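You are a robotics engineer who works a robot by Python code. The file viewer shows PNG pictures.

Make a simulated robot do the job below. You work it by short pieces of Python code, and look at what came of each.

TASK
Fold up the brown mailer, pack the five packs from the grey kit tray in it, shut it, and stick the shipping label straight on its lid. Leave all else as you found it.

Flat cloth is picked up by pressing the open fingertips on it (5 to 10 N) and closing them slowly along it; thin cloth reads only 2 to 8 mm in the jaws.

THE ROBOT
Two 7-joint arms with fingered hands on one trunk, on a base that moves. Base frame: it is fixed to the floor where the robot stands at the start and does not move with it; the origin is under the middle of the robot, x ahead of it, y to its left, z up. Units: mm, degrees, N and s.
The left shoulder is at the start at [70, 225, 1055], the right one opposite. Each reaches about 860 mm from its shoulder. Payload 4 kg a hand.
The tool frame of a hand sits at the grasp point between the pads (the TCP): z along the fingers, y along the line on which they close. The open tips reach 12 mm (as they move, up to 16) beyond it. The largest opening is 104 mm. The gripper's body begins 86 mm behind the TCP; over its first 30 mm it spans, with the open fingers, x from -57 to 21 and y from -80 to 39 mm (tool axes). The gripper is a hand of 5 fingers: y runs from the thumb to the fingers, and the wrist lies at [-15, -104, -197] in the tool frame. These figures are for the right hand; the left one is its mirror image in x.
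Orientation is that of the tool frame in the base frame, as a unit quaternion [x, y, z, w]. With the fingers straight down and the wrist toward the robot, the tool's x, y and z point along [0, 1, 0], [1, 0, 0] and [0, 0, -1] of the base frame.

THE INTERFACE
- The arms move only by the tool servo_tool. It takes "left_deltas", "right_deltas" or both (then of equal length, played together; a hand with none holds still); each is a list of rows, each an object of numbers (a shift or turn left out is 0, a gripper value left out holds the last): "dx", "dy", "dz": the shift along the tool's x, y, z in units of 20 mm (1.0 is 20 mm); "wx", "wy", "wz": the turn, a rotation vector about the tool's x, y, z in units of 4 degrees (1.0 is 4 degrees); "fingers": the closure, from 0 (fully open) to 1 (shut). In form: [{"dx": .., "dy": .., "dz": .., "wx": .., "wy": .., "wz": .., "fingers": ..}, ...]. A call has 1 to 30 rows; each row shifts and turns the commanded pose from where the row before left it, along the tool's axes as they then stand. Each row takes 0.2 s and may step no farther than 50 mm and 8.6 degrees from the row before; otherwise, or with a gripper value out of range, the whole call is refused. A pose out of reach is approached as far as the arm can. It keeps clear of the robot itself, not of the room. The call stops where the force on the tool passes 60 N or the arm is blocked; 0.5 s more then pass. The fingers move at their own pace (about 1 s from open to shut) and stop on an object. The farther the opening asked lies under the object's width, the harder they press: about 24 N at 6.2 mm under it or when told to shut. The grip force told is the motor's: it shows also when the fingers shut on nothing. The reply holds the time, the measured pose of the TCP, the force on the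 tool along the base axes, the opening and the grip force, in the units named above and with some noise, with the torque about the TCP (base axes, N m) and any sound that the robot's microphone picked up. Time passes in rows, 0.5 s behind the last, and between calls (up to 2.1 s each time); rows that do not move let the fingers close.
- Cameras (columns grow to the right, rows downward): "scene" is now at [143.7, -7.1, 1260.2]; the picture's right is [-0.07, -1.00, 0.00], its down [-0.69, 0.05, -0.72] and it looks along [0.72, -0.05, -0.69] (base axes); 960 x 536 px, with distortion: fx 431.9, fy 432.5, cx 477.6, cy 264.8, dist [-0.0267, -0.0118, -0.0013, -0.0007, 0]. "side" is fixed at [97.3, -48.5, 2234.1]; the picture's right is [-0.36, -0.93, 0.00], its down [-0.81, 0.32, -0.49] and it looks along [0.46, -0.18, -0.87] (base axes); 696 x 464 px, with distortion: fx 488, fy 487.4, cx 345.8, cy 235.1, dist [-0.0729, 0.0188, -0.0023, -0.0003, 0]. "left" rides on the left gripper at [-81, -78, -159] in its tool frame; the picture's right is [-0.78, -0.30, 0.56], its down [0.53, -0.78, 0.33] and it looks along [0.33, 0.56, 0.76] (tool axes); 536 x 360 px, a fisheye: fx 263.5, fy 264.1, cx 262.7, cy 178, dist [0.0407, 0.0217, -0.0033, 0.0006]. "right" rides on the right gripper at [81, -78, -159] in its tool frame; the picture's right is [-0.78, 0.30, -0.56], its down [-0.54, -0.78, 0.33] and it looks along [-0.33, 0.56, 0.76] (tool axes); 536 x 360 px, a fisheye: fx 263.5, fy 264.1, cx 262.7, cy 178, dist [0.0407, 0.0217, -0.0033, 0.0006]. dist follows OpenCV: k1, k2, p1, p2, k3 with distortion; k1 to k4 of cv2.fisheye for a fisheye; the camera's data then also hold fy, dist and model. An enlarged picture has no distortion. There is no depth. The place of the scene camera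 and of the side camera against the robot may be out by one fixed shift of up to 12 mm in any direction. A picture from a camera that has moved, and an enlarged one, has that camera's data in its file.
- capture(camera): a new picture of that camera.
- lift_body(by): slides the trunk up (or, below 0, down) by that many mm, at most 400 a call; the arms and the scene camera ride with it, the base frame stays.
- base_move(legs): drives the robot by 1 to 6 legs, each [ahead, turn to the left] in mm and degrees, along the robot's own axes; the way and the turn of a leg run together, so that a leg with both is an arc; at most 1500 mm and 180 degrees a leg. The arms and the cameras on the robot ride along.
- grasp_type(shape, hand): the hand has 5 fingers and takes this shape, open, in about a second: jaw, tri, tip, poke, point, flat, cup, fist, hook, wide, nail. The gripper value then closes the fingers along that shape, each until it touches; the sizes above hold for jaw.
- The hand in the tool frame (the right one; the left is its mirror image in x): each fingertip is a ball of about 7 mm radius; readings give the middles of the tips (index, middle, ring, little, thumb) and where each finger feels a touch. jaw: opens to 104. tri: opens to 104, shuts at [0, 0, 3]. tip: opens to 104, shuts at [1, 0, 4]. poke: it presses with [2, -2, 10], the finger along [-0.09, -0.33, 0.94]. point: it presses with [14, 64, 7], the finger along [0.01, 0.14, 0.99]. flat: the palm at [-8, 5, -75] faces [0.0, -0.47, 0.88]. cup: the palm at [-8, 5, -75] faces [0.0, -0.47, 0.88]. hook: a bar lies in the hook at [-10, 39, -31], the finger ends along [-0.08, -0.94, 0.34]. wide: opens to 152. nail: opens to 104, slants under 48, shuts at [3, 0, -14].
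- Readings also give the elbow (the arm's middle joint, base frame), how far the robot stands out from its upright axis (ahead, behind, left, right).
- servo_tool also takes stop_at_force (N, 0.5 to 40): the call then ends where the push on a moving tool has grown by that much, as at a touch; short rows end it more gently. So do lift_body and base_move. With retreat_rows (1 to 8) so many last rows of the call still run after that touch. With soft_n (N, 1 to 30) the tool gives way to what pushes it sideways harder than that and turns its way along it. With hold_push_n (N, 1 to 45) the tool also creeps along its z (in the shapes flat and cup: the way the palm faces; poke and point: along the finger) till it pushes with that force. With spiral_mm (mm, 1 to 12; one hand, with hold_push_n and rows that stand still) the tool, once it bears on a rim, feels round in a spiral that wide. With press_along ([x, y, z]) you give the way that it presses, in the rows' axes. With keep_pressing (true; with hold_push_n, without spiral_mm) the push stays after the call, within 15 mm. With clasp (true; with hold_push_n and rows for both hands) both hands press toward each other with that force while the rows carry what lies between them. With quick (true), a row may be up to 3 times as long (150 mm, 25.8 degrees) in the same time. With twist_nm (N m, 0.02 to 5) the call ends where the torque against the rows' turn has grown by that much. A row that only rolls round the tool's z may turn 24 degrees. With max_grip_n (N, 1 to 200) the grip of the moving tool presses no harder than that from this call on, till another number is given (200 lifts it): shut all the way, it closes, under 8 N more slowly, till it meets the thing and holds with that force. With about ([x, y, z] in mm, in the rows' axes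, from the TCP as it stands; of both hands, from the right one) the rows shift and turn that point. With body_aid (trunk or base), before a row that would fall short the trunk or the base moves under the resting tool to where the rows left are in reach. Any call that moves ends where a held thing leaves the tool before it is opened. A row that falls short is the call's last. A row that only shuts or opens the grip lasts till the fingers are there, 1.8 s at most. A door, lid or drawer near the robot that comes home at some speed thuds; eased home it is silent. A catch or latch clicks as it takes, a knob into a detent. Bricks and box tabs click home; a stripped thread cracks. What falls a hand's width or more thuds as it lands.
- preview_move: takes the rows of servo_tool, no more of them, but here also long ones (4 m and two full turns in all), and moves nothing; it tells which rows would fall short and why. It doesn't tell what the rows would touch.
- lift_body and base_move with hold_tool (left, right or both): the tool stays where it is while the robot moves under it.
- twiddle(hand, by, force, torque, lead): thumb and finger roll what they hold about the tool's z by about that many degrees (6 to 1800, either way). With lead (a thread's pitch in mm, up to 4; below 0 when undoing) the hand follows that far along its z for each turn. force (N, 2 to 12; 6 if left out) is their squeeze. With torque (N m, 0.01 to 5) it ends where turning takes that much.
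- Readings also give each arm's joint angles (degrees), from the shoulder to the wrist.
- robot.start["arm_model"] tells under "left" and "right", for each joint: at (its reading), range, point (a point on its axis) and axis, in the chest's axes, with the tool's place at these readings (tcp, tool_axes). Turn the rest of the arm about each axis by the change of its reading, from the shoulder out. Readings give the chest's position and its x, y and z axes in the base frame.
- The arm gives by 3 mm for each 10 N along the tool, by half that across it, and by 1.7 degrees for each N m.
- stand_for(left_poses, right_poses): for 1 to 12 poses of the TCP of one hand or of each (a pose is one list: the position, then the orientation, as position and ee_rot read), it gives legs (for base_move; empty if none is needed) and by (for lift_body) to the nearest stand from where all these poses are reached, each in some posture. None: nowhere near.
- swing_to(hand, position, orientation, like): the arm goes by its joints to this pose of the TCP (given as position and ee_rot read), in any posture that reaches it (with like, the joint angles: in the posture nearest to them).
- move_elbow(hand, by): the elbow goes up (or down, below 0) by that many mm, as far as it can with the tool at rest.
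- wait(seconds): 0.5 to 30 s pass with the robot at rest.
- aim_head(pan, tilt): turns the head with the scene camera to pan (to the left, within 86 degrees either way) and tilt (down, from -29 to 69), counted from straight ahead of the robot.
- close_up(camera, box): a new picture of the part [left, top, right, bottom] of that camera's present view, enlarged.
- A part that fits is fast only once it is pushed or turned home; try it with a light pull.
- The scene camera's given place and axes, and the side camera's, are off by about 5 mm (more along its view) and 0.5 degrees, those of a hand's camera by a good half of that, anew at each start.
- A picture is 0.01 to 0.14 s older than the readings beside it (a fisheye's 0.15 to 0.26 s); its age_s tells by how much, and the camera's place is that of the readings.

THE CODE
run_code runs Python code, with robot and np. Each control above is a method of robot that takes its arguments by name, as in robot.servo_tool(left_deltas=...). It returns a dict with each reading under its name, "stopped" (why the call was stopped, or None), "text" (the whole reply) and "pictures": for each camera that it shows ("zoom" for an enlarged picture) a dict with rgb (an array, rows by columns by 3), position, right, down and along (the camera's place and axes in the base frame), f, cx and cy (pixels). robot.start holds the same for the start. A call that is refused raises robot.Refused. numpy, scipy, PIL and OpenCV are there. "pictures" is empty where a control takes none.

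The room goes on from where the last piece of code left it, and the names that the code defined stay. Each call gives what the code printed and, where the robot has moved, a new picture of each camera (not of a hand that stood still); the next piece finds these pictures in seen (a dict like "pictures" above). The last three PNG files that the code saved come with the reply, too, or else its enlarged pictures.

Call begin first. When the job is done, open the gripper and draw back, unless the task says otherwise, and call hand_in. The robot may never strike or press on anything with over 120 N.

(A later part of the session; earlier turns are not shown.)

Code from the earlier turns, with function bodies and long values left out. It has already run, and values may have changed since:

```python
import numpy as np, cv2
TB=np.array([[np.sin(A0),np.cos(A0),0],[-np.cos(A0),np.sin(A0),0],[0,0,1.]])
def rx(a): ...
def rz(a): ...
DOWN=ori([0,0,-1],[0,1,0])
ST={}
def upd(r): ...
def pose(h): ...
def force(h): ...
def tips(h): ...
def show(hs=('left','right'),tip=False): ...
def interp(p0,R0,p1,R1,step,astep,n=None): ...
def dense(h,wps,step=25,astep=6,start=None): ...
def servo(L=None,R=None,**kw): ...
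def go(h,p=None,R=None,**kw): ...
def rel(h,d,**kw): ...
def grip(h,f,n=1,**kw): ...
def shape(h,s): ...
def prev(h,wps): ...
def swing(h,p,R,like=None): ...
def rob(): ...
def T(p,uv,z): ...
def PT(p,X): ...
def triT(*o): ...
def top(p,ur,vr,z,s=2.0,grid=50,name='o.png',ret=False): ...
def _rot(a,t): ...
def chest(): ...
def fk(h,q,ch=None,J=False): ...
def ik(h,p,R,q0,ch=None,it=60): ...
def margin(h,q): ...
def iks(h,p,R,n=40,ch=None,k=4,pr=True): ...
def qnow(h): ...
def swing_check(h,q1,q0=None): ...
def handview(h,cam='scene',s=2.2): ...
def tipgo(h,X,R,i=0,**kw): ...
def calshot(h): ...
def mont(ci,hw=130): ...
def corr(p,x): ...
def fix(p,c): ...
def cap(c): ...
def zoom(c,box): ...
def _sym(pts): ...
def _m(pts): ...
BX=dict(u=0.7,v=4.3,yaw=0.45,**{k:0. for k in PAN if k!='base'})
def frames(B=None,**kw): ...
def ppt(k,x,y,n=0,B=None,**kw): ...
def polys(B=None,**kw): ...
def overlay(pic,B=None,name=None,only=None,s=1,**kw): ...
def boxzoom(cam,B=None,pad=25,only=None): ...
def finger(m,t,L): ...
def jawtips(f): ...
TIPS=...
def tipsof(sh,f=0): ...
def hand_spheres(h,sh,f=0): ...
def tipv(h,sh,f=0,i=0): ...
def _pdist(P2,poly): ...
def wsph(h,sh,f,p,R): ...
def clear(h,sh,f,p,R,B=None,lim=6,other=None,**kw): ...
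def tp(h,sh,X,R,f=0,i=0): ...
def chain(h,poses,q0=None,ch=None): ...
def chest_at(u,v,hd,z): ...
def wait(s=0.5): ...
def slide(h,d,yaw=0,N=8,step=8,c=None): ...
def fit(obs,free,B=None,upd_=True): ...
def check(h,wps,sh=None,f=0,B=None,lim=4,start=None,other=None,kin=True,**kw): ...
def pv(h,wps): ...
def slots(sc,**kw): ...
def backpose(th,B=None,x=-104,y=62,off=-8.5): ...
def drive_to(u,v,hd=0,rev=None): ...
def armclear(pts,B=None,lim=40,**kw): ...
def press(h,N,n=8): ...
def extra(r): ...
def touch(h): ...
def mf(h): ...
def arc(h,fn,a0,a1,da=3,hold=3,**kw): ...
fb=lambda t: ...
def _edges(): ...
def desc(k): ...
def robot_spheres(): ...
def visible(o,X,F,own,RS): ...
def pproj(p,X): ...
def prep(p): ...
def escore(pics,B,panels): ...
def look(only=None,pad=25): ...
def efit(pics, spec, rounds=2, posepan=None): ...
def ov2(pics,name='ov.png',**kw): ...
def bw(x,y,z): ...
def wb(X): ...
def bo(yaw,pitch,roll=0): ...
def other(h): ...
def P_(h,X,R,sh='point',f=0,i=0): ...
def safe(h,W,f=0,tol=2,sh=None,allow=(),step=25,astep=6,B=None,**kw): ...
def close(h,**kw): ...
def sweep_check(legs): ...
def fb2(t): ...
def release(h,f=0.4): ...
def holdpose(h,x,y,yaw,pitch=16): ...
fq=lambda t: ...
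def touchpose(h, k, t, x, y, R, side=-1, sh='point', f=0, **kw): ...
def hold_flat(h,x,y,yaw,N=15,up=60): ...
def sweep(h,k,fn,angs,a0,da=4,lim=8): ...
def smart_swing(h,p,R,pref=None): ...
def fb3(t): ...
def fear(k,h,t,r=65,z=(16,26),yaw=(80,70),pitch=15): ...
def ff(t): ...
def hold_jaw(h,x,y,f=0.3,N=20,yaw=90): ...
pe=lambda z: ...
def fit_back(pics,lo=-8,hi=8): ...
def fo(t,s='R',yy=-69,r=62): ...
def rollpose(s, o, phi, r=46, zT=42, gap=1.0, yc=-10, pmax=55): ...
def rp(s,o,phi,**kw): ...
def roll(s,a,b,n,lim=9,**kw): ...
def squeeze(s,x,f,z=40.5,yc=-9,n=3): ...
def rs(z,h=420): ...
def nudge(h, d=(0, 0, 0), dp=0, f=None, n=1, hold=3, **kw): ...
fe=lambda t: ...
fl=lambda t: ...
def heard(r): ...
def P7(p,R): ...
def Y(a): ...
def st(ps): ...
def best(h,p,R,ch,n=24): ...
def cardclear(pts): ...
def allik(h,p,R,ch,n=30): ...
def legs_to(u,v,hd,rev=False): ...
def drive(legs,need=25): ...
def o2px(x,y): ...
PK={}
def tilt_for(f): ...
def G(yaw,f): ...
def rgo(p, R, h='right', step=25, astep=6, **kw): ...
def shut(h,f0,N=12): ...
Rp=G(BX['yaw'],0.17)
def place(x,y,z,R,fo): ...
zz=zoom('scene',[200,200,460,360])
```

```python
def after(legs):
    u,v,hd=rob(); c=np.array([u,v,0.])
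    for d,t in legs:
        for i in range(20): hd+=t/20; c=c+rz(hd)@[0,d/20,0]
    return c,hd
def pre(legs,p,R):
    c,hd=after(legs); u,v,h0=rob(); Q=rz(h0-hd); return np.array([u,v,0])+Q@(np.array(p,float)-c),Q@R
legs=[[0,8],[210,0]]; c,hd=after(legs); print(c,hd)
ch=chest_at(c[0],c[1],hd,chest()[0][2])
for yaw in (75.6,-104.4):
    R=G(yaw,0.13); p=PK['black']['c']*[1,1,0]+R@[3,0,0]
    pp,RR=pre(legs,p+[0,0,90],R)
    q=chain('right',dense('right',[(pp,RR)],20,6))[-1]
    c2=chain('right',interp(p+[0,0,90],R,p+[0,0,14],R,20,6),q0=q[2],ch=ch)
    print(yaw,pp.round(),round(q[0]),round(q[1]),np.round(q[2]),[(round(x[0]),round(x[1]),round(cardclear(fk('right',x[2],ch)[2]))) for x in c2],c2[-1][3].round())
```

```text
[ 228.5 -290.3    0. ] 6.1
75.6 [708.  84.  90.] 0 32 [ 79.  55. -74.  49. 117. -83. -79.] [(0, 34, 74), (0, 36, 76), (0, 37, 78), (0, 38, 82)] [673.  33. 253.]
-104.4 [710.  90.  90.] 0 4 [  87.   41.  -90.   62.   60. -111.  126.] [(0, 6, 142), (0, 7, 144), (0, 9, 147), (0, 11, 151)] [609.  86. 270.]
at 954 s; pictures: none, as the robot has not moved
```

```python
drive([[0,8]])
rgo((520,110,110),G(60,0.1))
drive([[212,0]])
grip('right',0.0,3)
R=G(75.6,0.13); pB=PK['black']['c']*[1,1,0]+R@[3,0,0]
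rgo(pB+[0,0,70],R); rgo(pB+[0,0,40],R); print(np.round(tips('right'),1))
zz=zoom('scene',[600,150,830,290]); zr=zoom('right',[100,90,420,360])
```

```text
sweep (76, 'disp')
robot [ 252.6 -501.5    6.6]
check right 19 {} ik err 0 margin 53
  preview: every row is in reach
R p [518.  110.3 108.4] z [  -1    0 -100] y [-87  50   1] F [-0.3  0.2 -0.4] open 95.8 grip 0.1 jaw q [ 81  64 -79  85 109 -62 -39] elb [ 736 -218  296]
  card 122
sweep (39, 'card')
robot [ 229.  -290.4    7. ]
check right 12 {} ik err 0 margin 34
  preview: every row is in reach
R p [599.2 352.3  67.3] z [  -1    0 -100] y [-97  25   1] F [-0.3 -0.1  0.8] open 96.7 grip 0.0 jaw q [ 77  56 -74  49 118 -81 -80] elb [679  30 274]
  card 75
check right 3 {} ik err 0 margin 35
  preview: every row is in reach
R p [601.2 349.6  43. ] z [  -1    0 -100] y [-97  25   1] F [-0.1  1.1 -0.4] open 96.7 grip 0.1 jaw q [ 75  56 -77  49 121 -78 -82] elb [683  29 266]
  card 75
[[542.5 358.6  41. ]
 [547.5 375.1  39.6]
 [550.3 392.   43.2]
 [556.7 405.7  62.2]
 [658.9 335.2  40.9]]
at 969 s; pictures: scene, right, left, side, 918_zoom.png, 919_zoom.png
```

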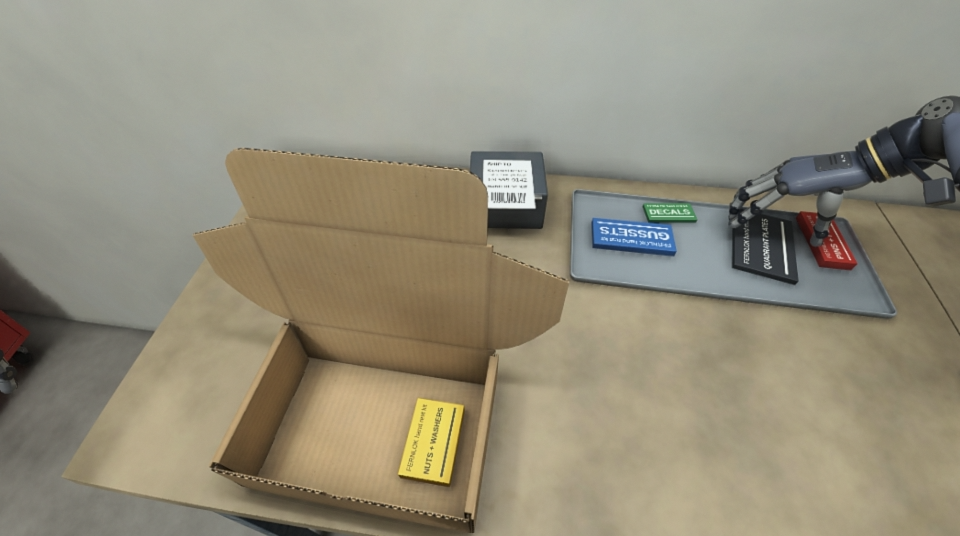

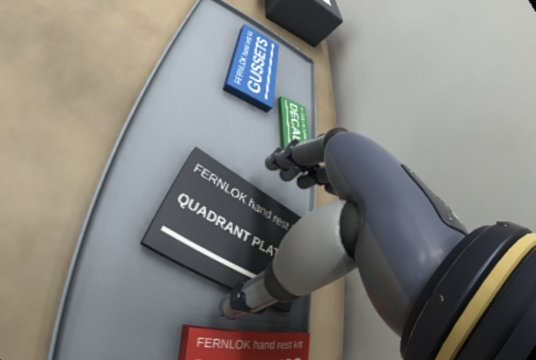

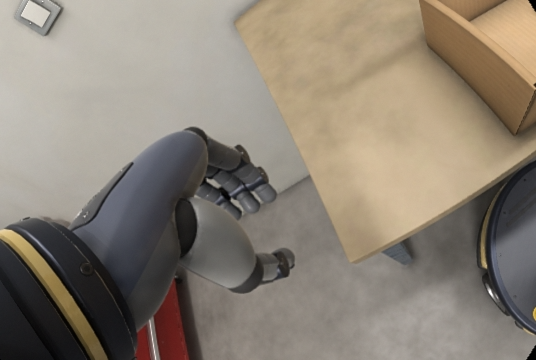

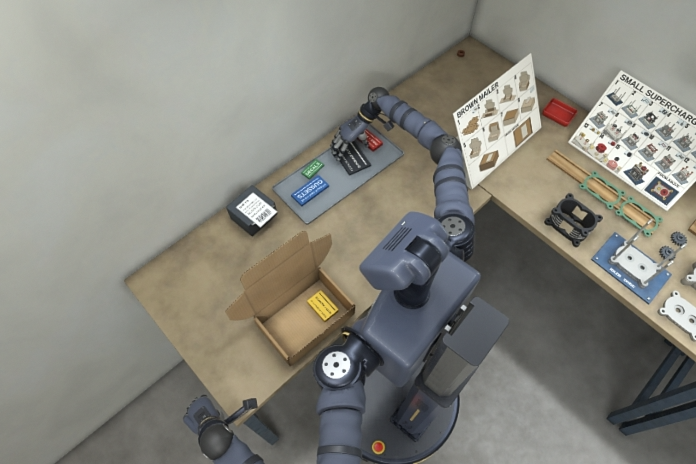

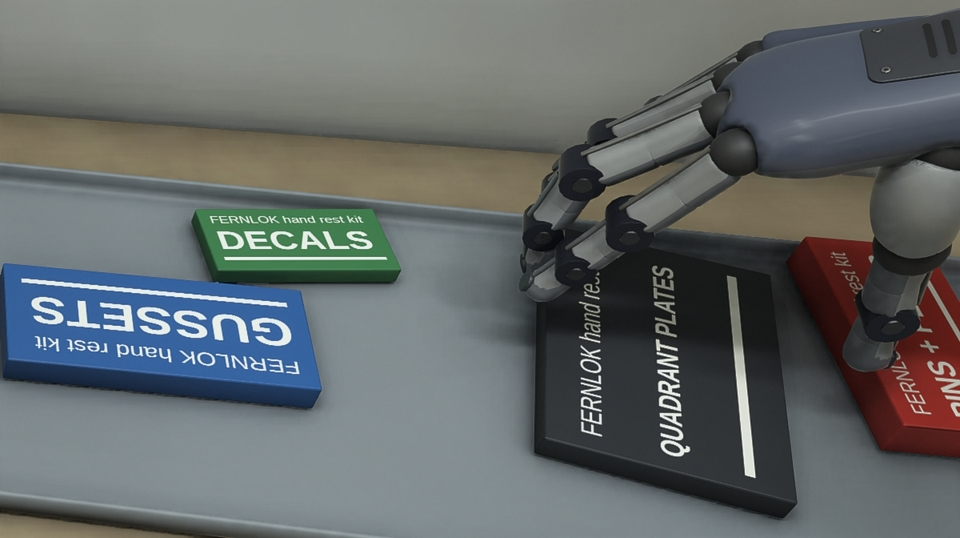

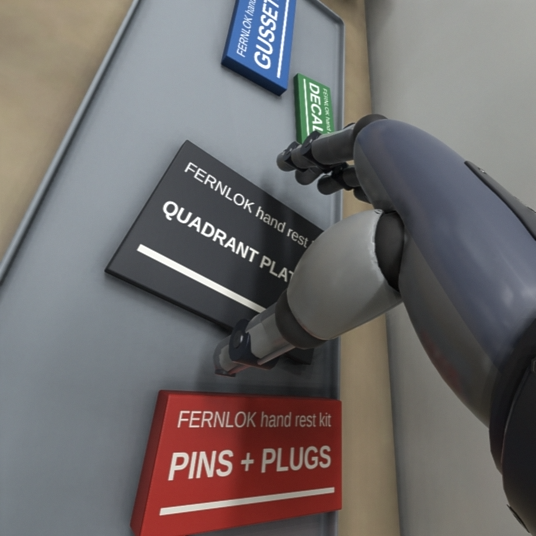

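```python
def down_grab(p,R,f0,N=14,up=0.0):
    go('right',np.r_[p[:2],26],R,step=7)
    r=rel('right',[0,0,-16],step=2,stop_at_force=2.2); print('tips z',np.round(tips('right')[:,2],1),touch('right'),force('right'))
    if up: rel('right',[0,0,up])
    shut('right',f0,N); print('open',ST['right_opening'],'grip',ST['right_finger_force'],touch('right'),mf('right'),'tcp',pose('right')[0].round(1))
down_grab(pB,R,0.0)
zr=zoom('right',[100,90,420,360])
```

```text
STOPPED: stopped in row 8 (right hand): the force on the tool changed by as much as was asked; the commanded pose now lies on the row's line, as far along as the tool got
tips z [13.9 12.5 16.1 35.1 13.6] [-, [-8.2, 62.1, 11.2], -, -, -] [-0.6  0.4  2.4]
open 94.0 grip 13.6 [[5.9, 46.2, 1.9], [-10.0, 49.3, 5.8], [-28.6, 47.2, 2.6], -, [0.1, -44.1, 4.6]] [ 0.2 -0.1  2.7] tcp [601.1 351.5  16.2]
at 976 s; pictures: scene, right, side, 924_zoom.png
```

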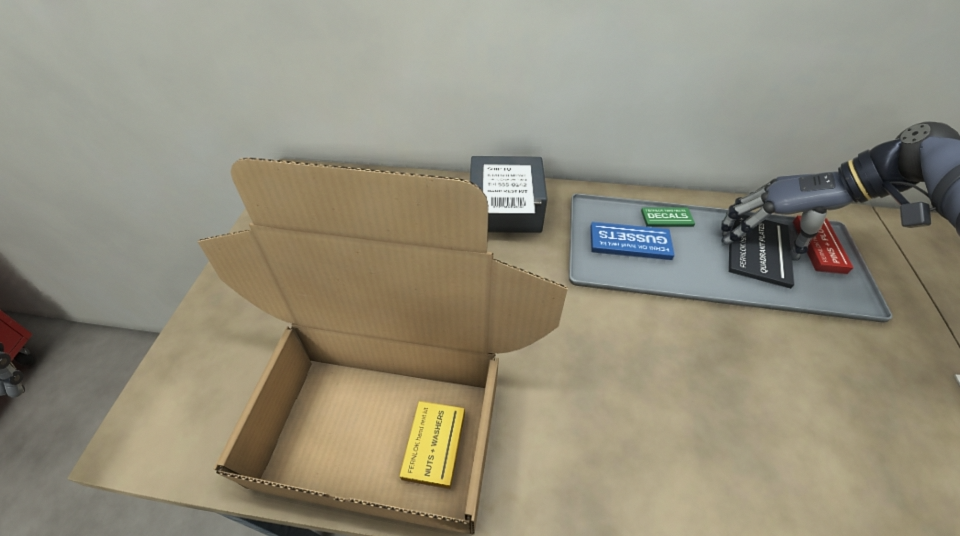

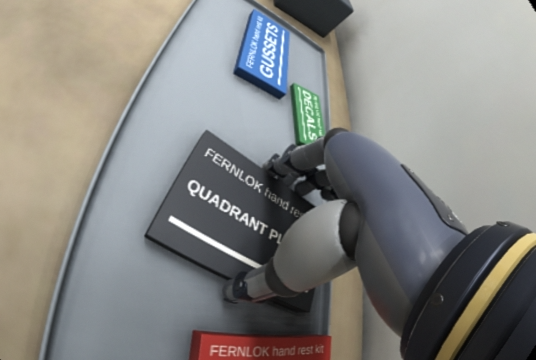

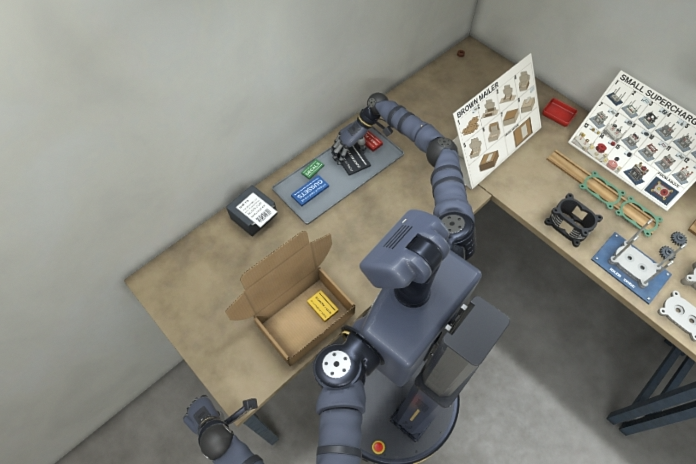

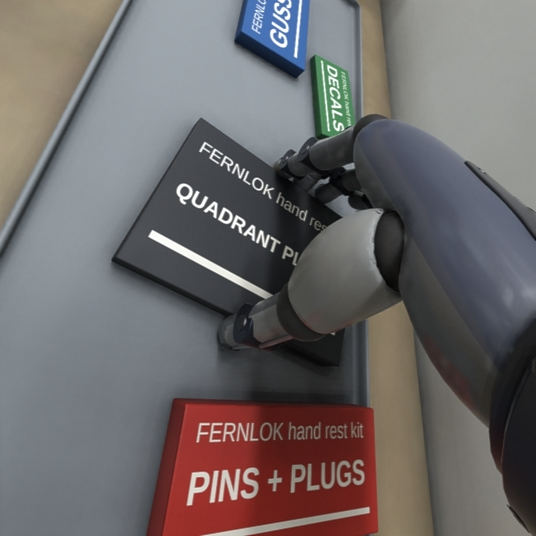

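```python
rel('right',[0,0,10],step=2.5); wait(0.8); print(mf('right'),touch('right'),ST['right_opening'])
rel('right',[0,0,15],step=5); wait(1.5); print(mf('right'),touch('right'),ST['right_opening'])
zr=zoom('right',[100,90,420,360]); zz=zoom('scene',[690,160,860,300])
```

```text
[-0.   0.  -3.4] [[6.2, 46.5, 2.5], [-11.0, 46.8, 3.2], [-28.3, 47.6, 3.0], -, [0.0, -43.1, 1.8]] 93.9
[-0.1  0.2 -3.7] [[5.7, 46.5, 2.5], [-10.8, 47.7, 4.1], [-27.7, 47.7, 2.9], -, [-0.8, -43.3, 2.5]] 90.1
at 981 s; pictures: scene, right, side, 930_zoom.png, 931_zoom.png
```

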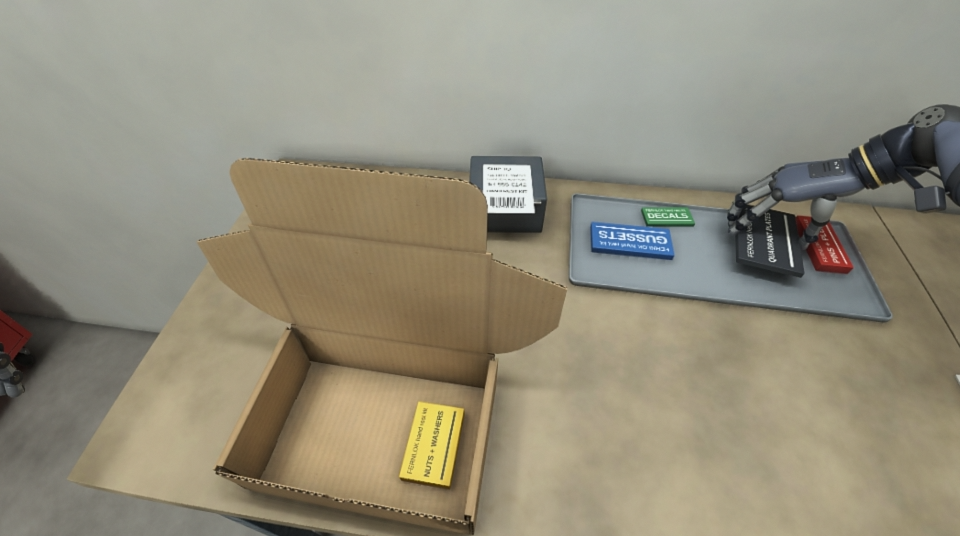

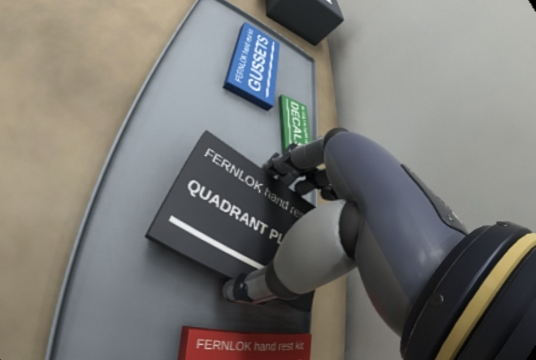

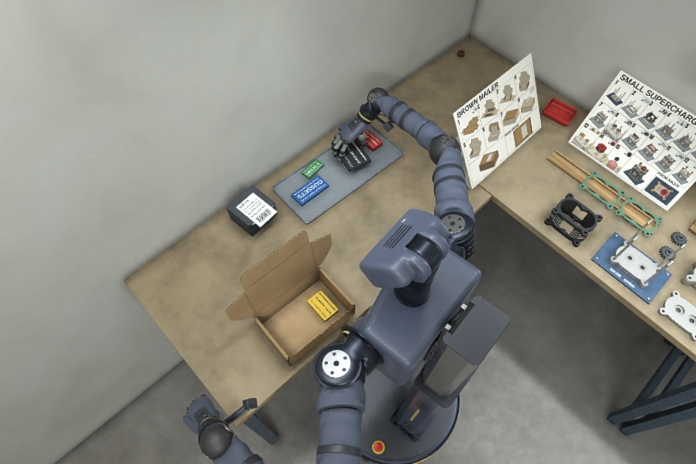

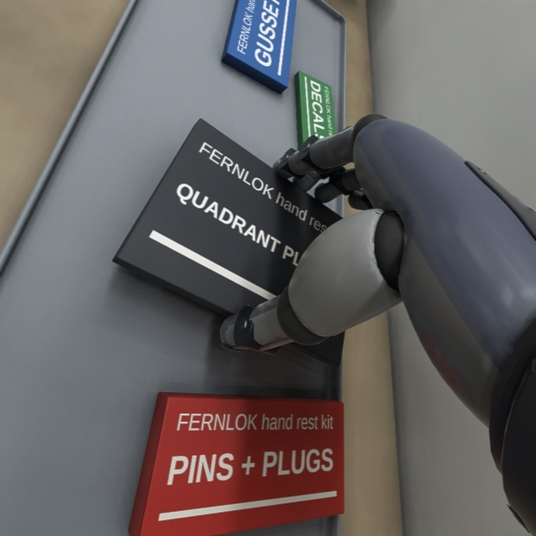

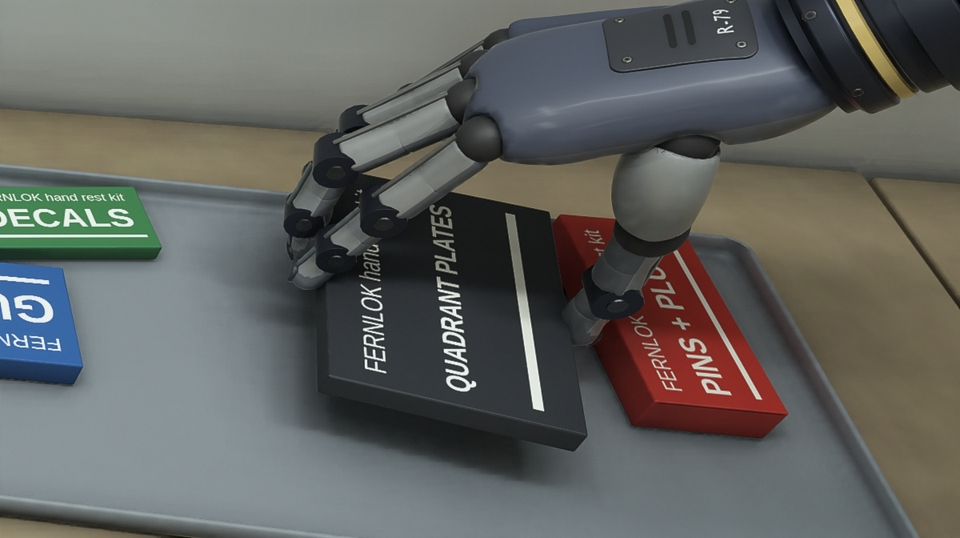

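```python
servo(R=[{'fingers':1.0},{},{}],max_grip_n=18); print(touch('right'),mf('right'))
rgo((590,345,65),R,step=10)
rgo((500,320,60),G(55,0.13),step=14,astep=4)
drive([[-205,0]])
Rp=G(BX['yaw'],0.13)
rgo((420,0,70),Rp,step=14,astep=4); wait(0.6); print(mf('right'),touch('right'))
zr=zoom('right',[100,90,420,360])
```

```text
[[6.2, 47.2, 3.0], [-11.0, 46.9, 3.2], [-26.8, 47.1, 5.2], -, [-0.1, -43.1, 2.3]] [-0.  -0.1 -3.5]
check right 3 {} ik err 0 margin 37
  preview: every row is in reach
R p [592.1 347.2  62.9] z [  -1    0 -100] y [-97  25   1] F [-0.3  0.3 -3.5] open 91.6 grip 18.6 jaw q [ 74  58 -73  53 118 -78 -79] elb [688  24 278]
  card 71
check right 10 {} ik err 0 margin 40
  preview: every row is in reach
R p [499.3 318.4  61.2] z [  -1    1 -100] y [-82  57   1] F [ 0.5  0.1 -4. ] open 90.4 grip 17.8 jaw q [ 72  66 -77  87 104 -54 -36] elb [718 -16 284]
  card 63
sweep (37, 'card')
robot [ 251.9 -487.1    7.3]
check right 16 {} ik err 0 margin 12
  preview: every row is in reach
R p [420.6   0.1  70.5] z [   0    1 -100] y [  4 100   1] F [ 0.6 -0.2 -3.5] open 90.4 grip 17.9 jaw q [ 70  63 -80 132  41 -82  80] elb [ 728 -202  272]
  card 202
[-0.4 -0.1 -3.5] [[6.0, 48.5, 4.1], [-11.0, 47.5, 4.9], [-27.0, 47.3, 6.9], -, [-1.1, -41.2, 2.7]]
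at 991 s; pictures: scene, right, left, side, 942_zoom.png
```

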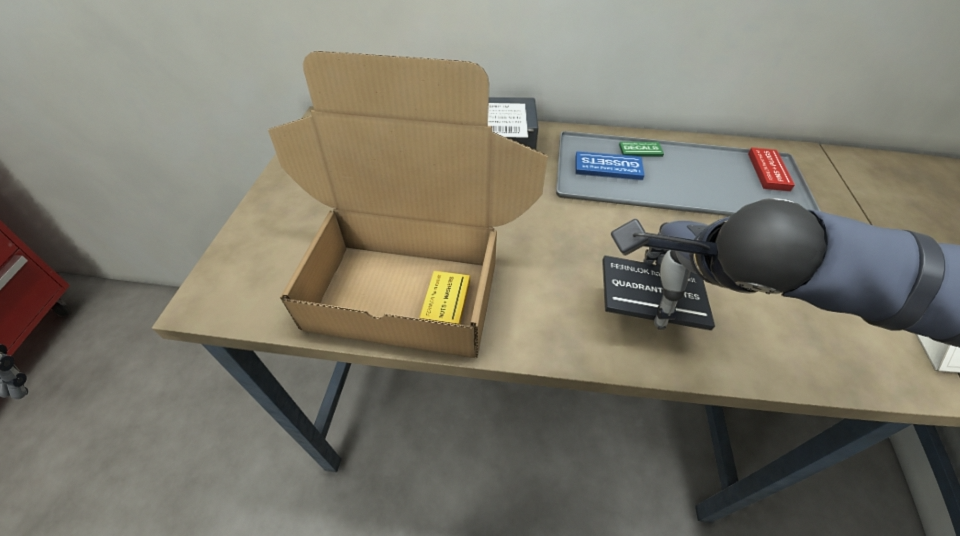

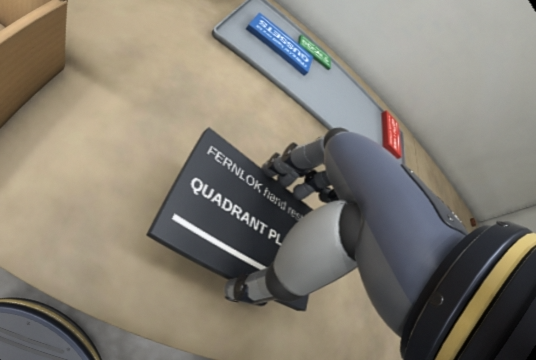

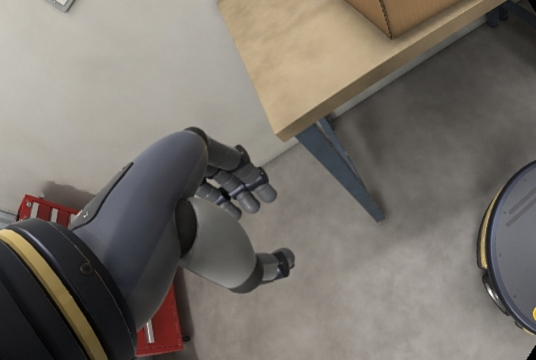

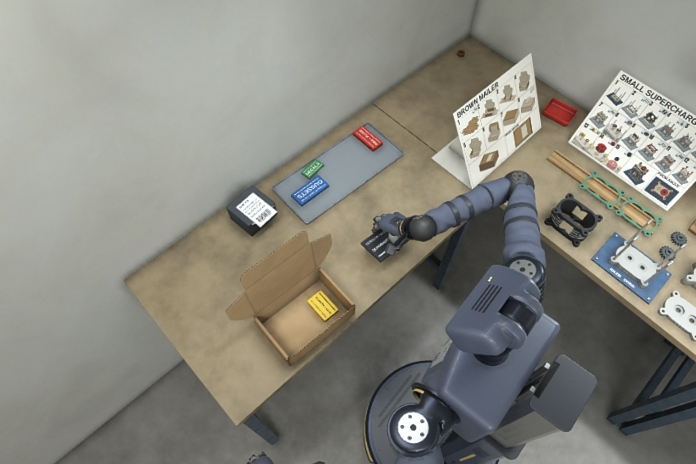

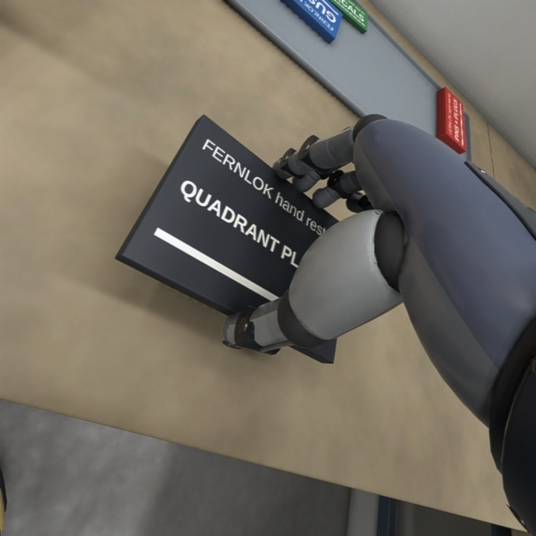

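```python
print('torque',np.array(ST['right_ft_torque'])@TB)
go('right',(330,-10,32),Rp,step=18)
r=rel('right',[0,0,-26],step=3,stop_at_force=4.5); print(pose('right')[0],force('right'))
servo(R=[{'fingers':0.0}]+[{}]*3); rel('right',[0,0,35],step=9)
shape('right','tri'); print(ST['right_fingertips'])
zz=zoom('scene',[520,240,680,350]); top(zz,(230,430),(-90,70),8.5,s=4,grid=20,name='o.png')
```

```text
torque [-0. -0. -0.]
STOPPED: stopped in row 8 (right hand): the force on the tool changed by as much as was asked; the commanded pose now lies on the row's line, as far along as the tool got
[329.3  -9.5  18.2] [ 0.5  0.4 -0.7]
[[9.3, 56.4, 4.2], [-8.4, 59.0, 3.7], [-24.8, -6.7, -51.4], [-36.1, -8.4, -57.0], [0.2, -59.1, 1.9]]
at 1000 s; pictures: scene, right, side, o.png
```

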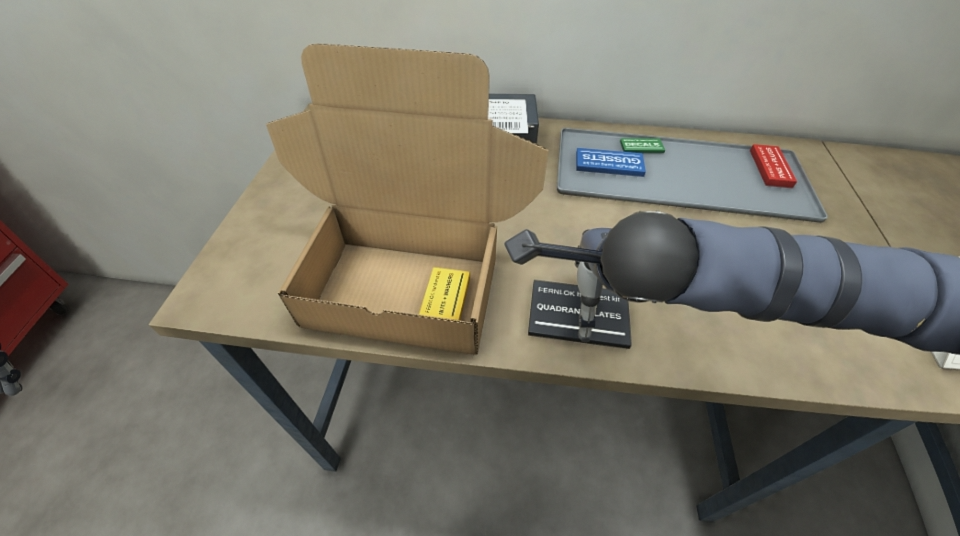

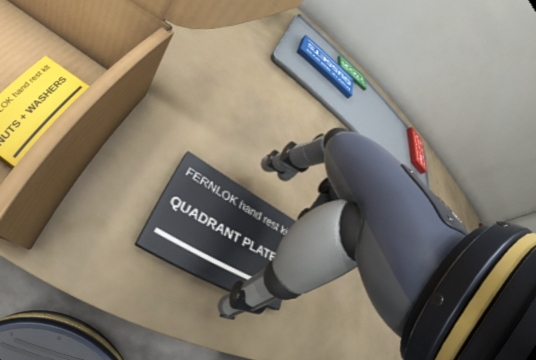

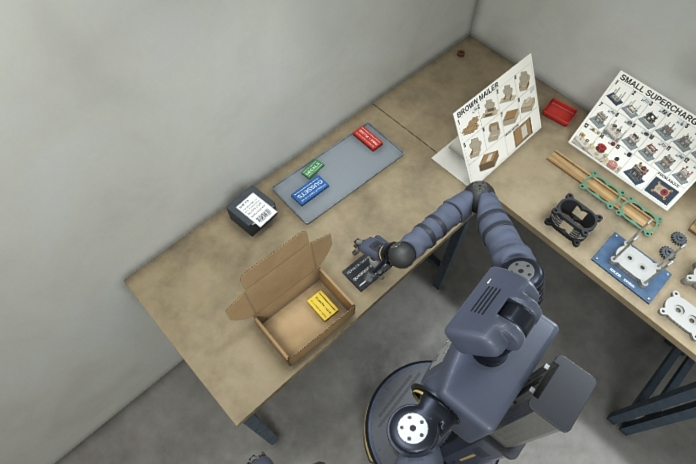

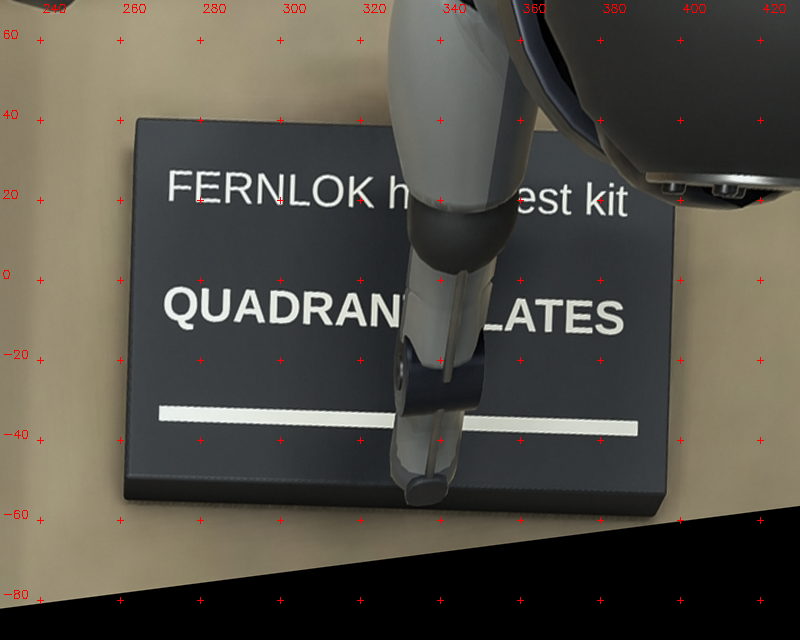

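```python
Rt=rz(-1.8)@rx(1.0)@DOWN
go('right',(330,-7.5,22),Rt,step=8)
r=rel('right',[0,0,-16],step=2,stop_at_force=2.5); print('tips z',np.round(tips('right')[:,2],1),touch('right'),force('right'))
servo(R=[{'fingers':f} for f in (0.04,0.08,0.12,0.17,0.24,1.0)]+[{}]*3,max_grip_n=15,hold_push_n=4)
print(ST['right_opening'],ST['right_finger_force'],touch('right'),mf('right'),ST['right_fingertips'],pose('right')[0])
rel('right',[0,0,12],step=3); wait(0.6); print(mf('right'),touch('right'),ST['right_opening'])
wait(4); print(mf('right'),touch('right'),ST['right_opening'],ST['right_fingertips'])
zr=zoom('right',[100,90,420,360])
```

```text
STOPPED: stopped in row 8 (right hand): the force on the tool changed by as much as was asked; the commanded pose now lies on the row's line, as far along as the tool got
tips z [10.   8.6 65.9 73.3  8.6] - [-0.4  0.6 -0.3]
91.7 14.8 [[8.1, 46.4, 3.4], [-8.4, 47.1, 6.0], -, -, [0.7, -46.0, 2.9]] [0.5 0.5 4.3] [[8.1, 50.6, 5.4], [-7.6, 51.3, 3.9], [-25.1, -5.3, -65.1], [-37.3, -5.0, -69.3], [-0.3, -50.1, 4.4]] [329.7  -5.3  12.7]
[ 0.2 -0.3 -3.6] [[9.2, 45.8, 1.9], [-8.0, 46.1, 3.6], -, -, [-1.0, -44.2, 2.0]] 90.7
[ 0.  -0.1 -3.5] [[8.0, 45.8, 1.9], [-8.7, 45.6, 4.1], -, -, [-0.4, -44.2, 0.1]] 91.4 [[7.4, 51.2, 4.2], [-9.0, 51.4, 3.8], [-25.2, -5.3, -66.2], [-37.3, -5.0, -69.3], [0.1, -49.1, 3.9]]
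at 1011 s; pictures: scene, right, side, 957_zoom.png
```

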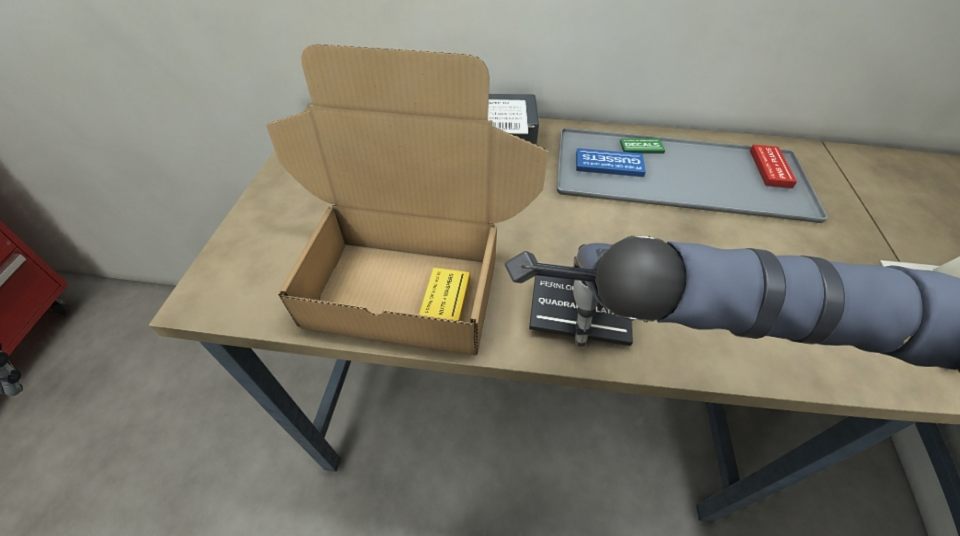

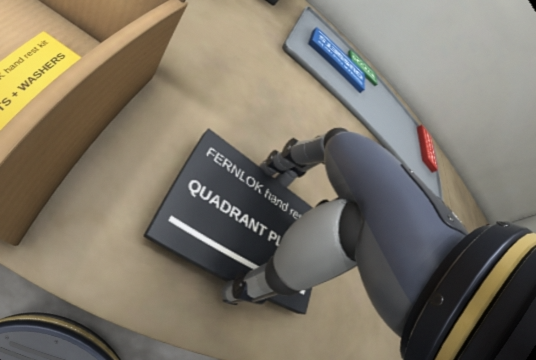

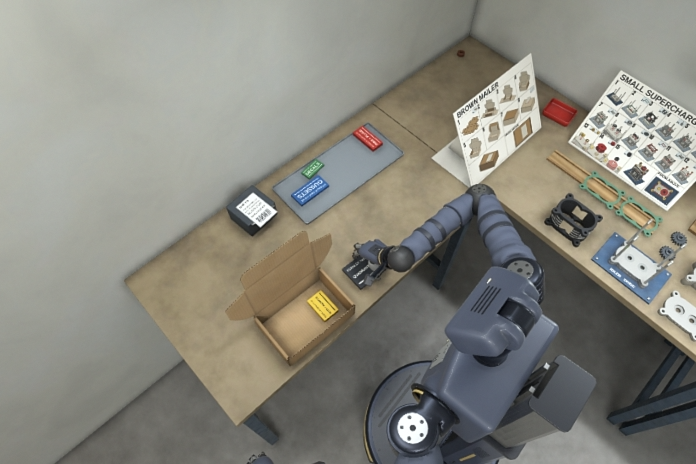

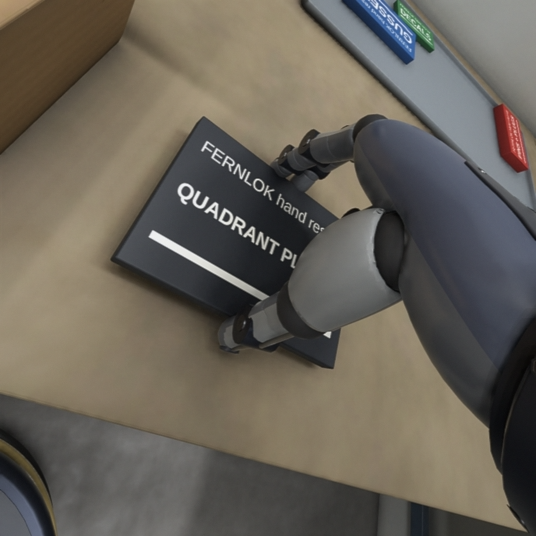

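```python
print(list(TIPS.keys()))
Rp=rz(BX['yaw'])@rx(1.0)@DOWN
W=[(np.array([330,-22,108.]),Rp),(bw(-36,-14,108),Rp),(bw(-36,-1,98),Rp)]
safe('right',W,f=0.1,sh='jaw',step=16); print(touch('right'),force('right'))
r=go('right',bw(-36,-1,30),Rp,step=10,stop_at_force=4.5); show('right')
zz=zoom('scene',[270,200,520,360])
```

```text
['point', 'poke', 'flat', 'hook', 'wide']
check right 41 {} ik err 0 margin 7
  preview: every row is in reach
[[9.2, 46.0, 3.3], [-7.4, 46.0, 3.6], -, -, [0.6, -44.2, 1.8]] [-0.5  0.9 -2.9]
R p [41.7 -1.1 31.7] z [   1    2 -100] y [  4 100   2] F [ 0.6 -0.4 -3.8] open 89.9 grip 14.9 tri q [ 79  -8 -95  81  42 -93 100] elb [357 -89 254]
at 1021 s; pictures: scene, right, side, 962_zoom.png
```

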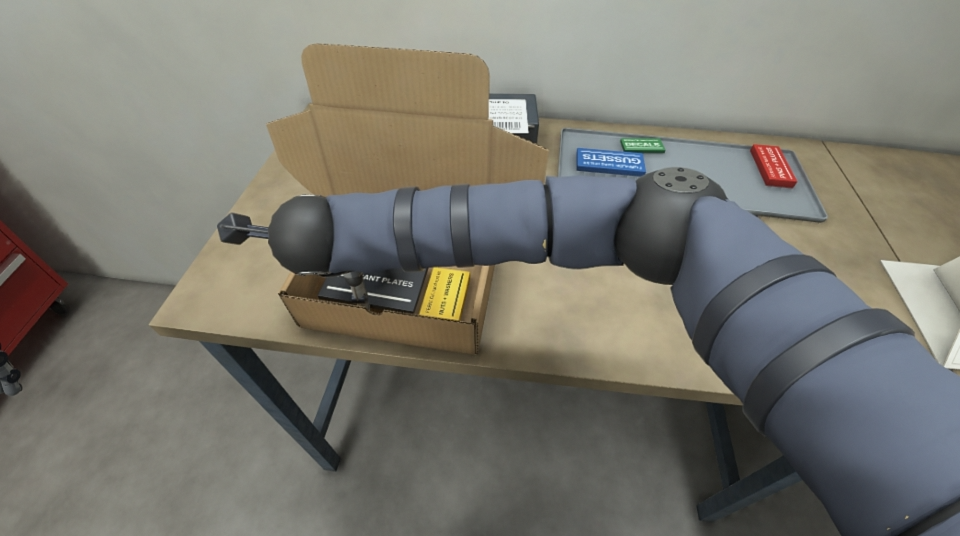

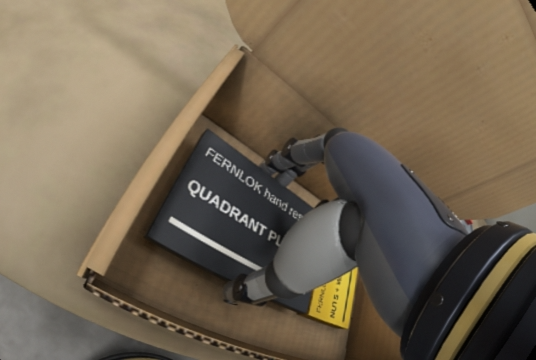

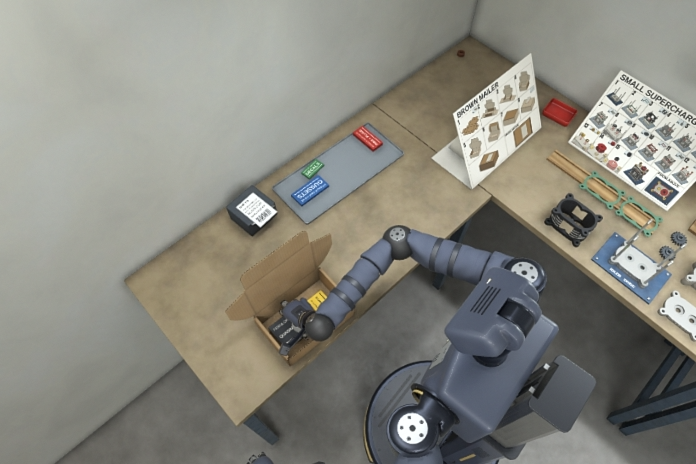

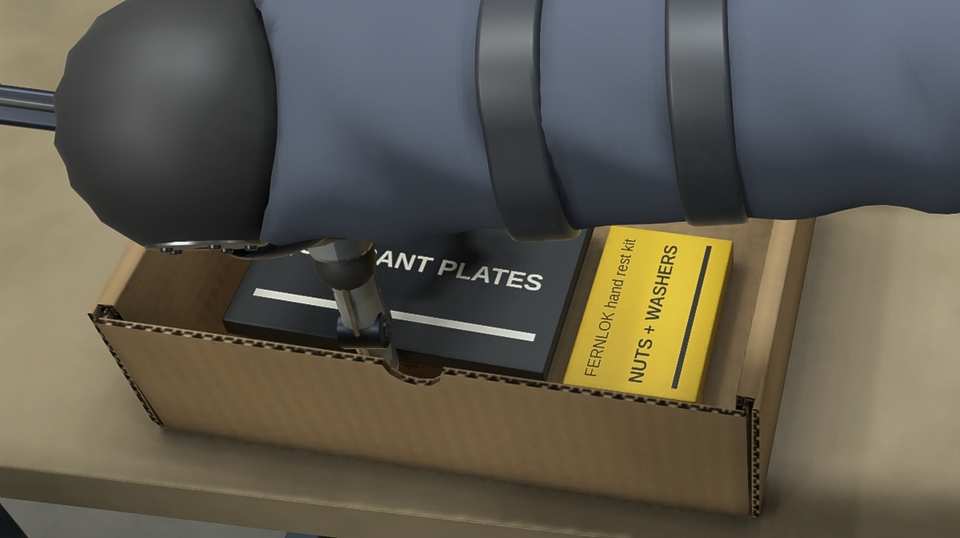

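```python
print(wb(T(zz,(550,358),27.5)),wb(T(zz,(224,319),27.5)))
r=rel('right',[0,0,-22],step=2.5,stop_at_force=4.5); print('down at',wb(pose('right')[0]).round(1),force('right'))
servo(R=[{'fingers':0.03}]+[{}]*3); print(mf('right'),touch('right'))
rel('right',[0,0,14],step=5); go('right',bw(-36,-1,112),step=16)
rgo(bw(-36,-25,125),Rp); rgo((380,-25,130),Rp); rgo((400,110,100),Rp)
zz=zoom('scene',[270,200,520,360])
```

```text
[ 32.8 -37.9  27.5] [-105.1  -40.9   27.5]
STOPPED: stopped in row 9 (right hand): the force on the tool changed by as much as was asked; the commanded pose now lies on the row's line, as far along as the tool got
down at [-36.5   1.9  15.7] [ 0.9  1.2 -2.1]
[-0.1  0.  -0.1] -
check right 3 {} ik err 0 margin 13
  preview: every row is in reach
R p [ 39.7 -27.5 124. ] z [   0    2 -100] y [  3 100   2] F [ 0.7 -0.6  0.5] open 98.0 grip 0.0 tri q [  90   -9  -90   88   52 -100  102] elb [360 -83 318]
  card 424
check right 35 {} ik err 0 margin 7
  preview: every row is in reach
R p [382.4 -25.  127.6] z [   0    2 -100] y [  4 100   2] F [0.2 0.3 0.2] open 98.0 grip 0.0 tri q [ 88  56 -88 137  52 -91  89] elb [ 706 -163  317]
  card 195
check right 14 {} ik err 0 margin 8
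  preview: every row is in reach
R p [398.  109.7  99. ] z [   0    2 -100] y [  3 100   2] F [-0.6 -0.4  0.2] open 98.0 grip 0.1 tri q [ 88  52 -91 110  51 -75  73] elb [ 683 -147  308]
  card 187
at 1034 s; pictures: scene, right, side, 974_zoom.png
```

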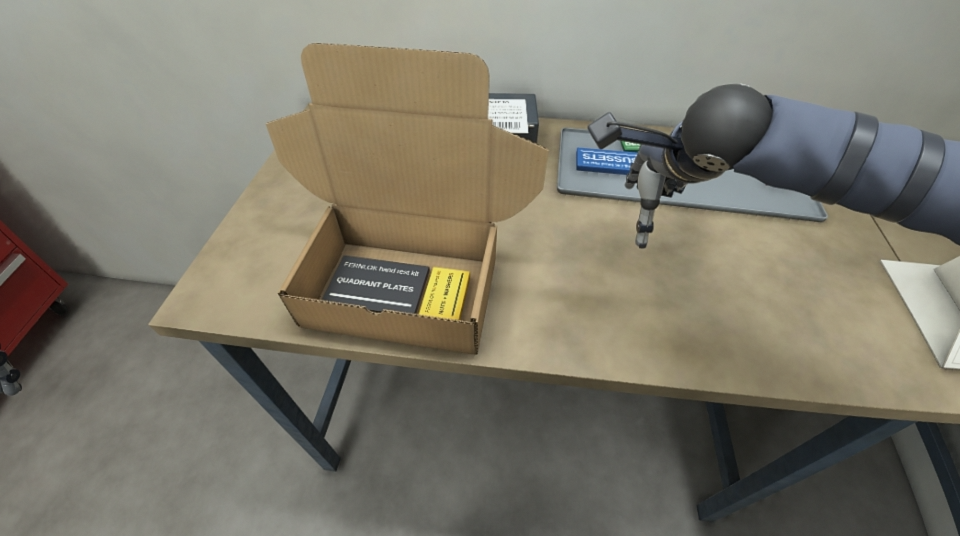

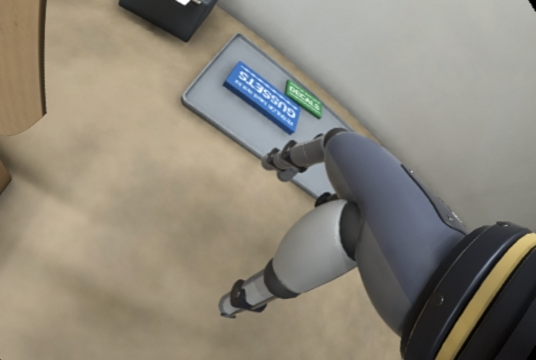

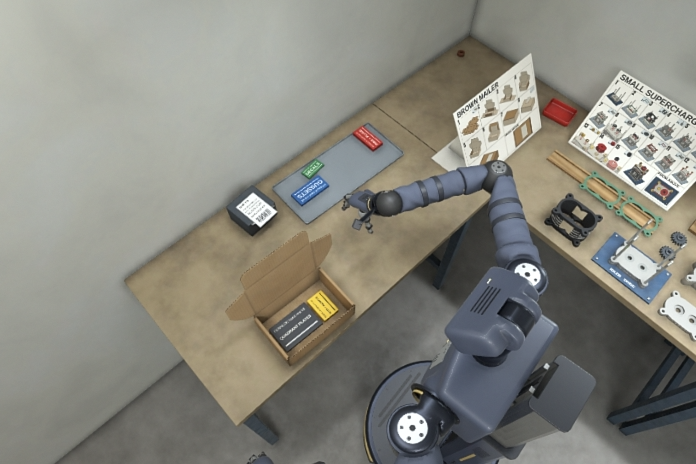

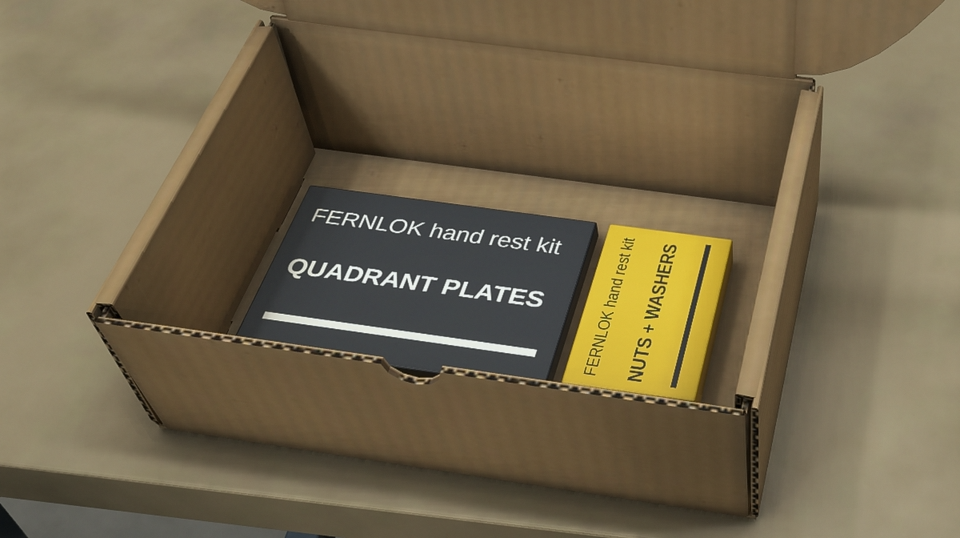

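```python
drive([[195,0]])
def T3(yaw): return rz(yaw)@rx(0.6)@DOWN
def grab(c,yaw,w,N=13,dz=0):
    f0=max(0,1-(w+15)/104); R=T3(yaw); grip('right',f0,3)
    rgo((c[0],c[1],60),R); go('right',(c[0],c[1],30),R,step=10)
    r=go('right',(c[0],c[1],22),R,step=4,stop_at_force=2.5); assert not r['stopped']
    r=rel('right',[0,0,-12],step=2,stop_at_force=2.5); print('tips z',np.round(tips('right')[[0,1,4],2],1),touch('right'),force('right'),pose('right')[0])
    assert tips('right')[1,2]<15
    servo(R=[{'fingers':min(1,f0+d)} for d in (0.04,0.08,0.12,0.17,0.24,1.0)]+[{}]*3,max_grip_n=N,hold_push_n=3)
    print(ST['right_opening'],ST['right_finger_force'],touch('right'),mf('right'),pose('right')[0])
    rel('right',[0,0,12],step=3); wait(0.6); print(mf('right'),touch('right'),ST['right_opening'])
    rel('right',[0,0,15],step=5); wait(1.5); print(mf('right'),touch('right'),ST['right_opening'])
grab(PK['blue']['c']+[-0.5,-0.5,0],-1.1,59)
zr=zoom('right',[100,90,420,360])
```

```text
sweep (47, 'dR')
robot [ 227.3 -304.4    6.9]
check right 7 {} ik err 0 margin 35
  preview: every row is in reach
R p [393.7 342.6  58.9] z [   0    1 -100] y [  2 100   1] F [-0.8  0.6  0.2] open 72.5 grip 0.1 tri q [ 83  49 -92  98  50 -66  67] elb [652  47 290]
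  card 109
STOPPED: stopped in row 5 (right hand): the force on the tool changed by as much as was asked; the commanded pose now lies on the row's line, as far along as the tool got
tips z [11.9 12.2 12.3] - [ 0.7 -0.5  0.5] [392.4 339.9  15.5]
STOPPED: stopped in row 2 (right hand): the held thing left the tool; the commanded pose is now the measured one
66.0 0.0 - [ 0.5 -1.   3.9] [392.1 339.6  15.7]
[0.2 0.  0.2] - 63.8
[-0.  -0.1 -0.1] - 63.8
at 1048 s; pictures: scene, right, left, side, 988_zoom.png
```

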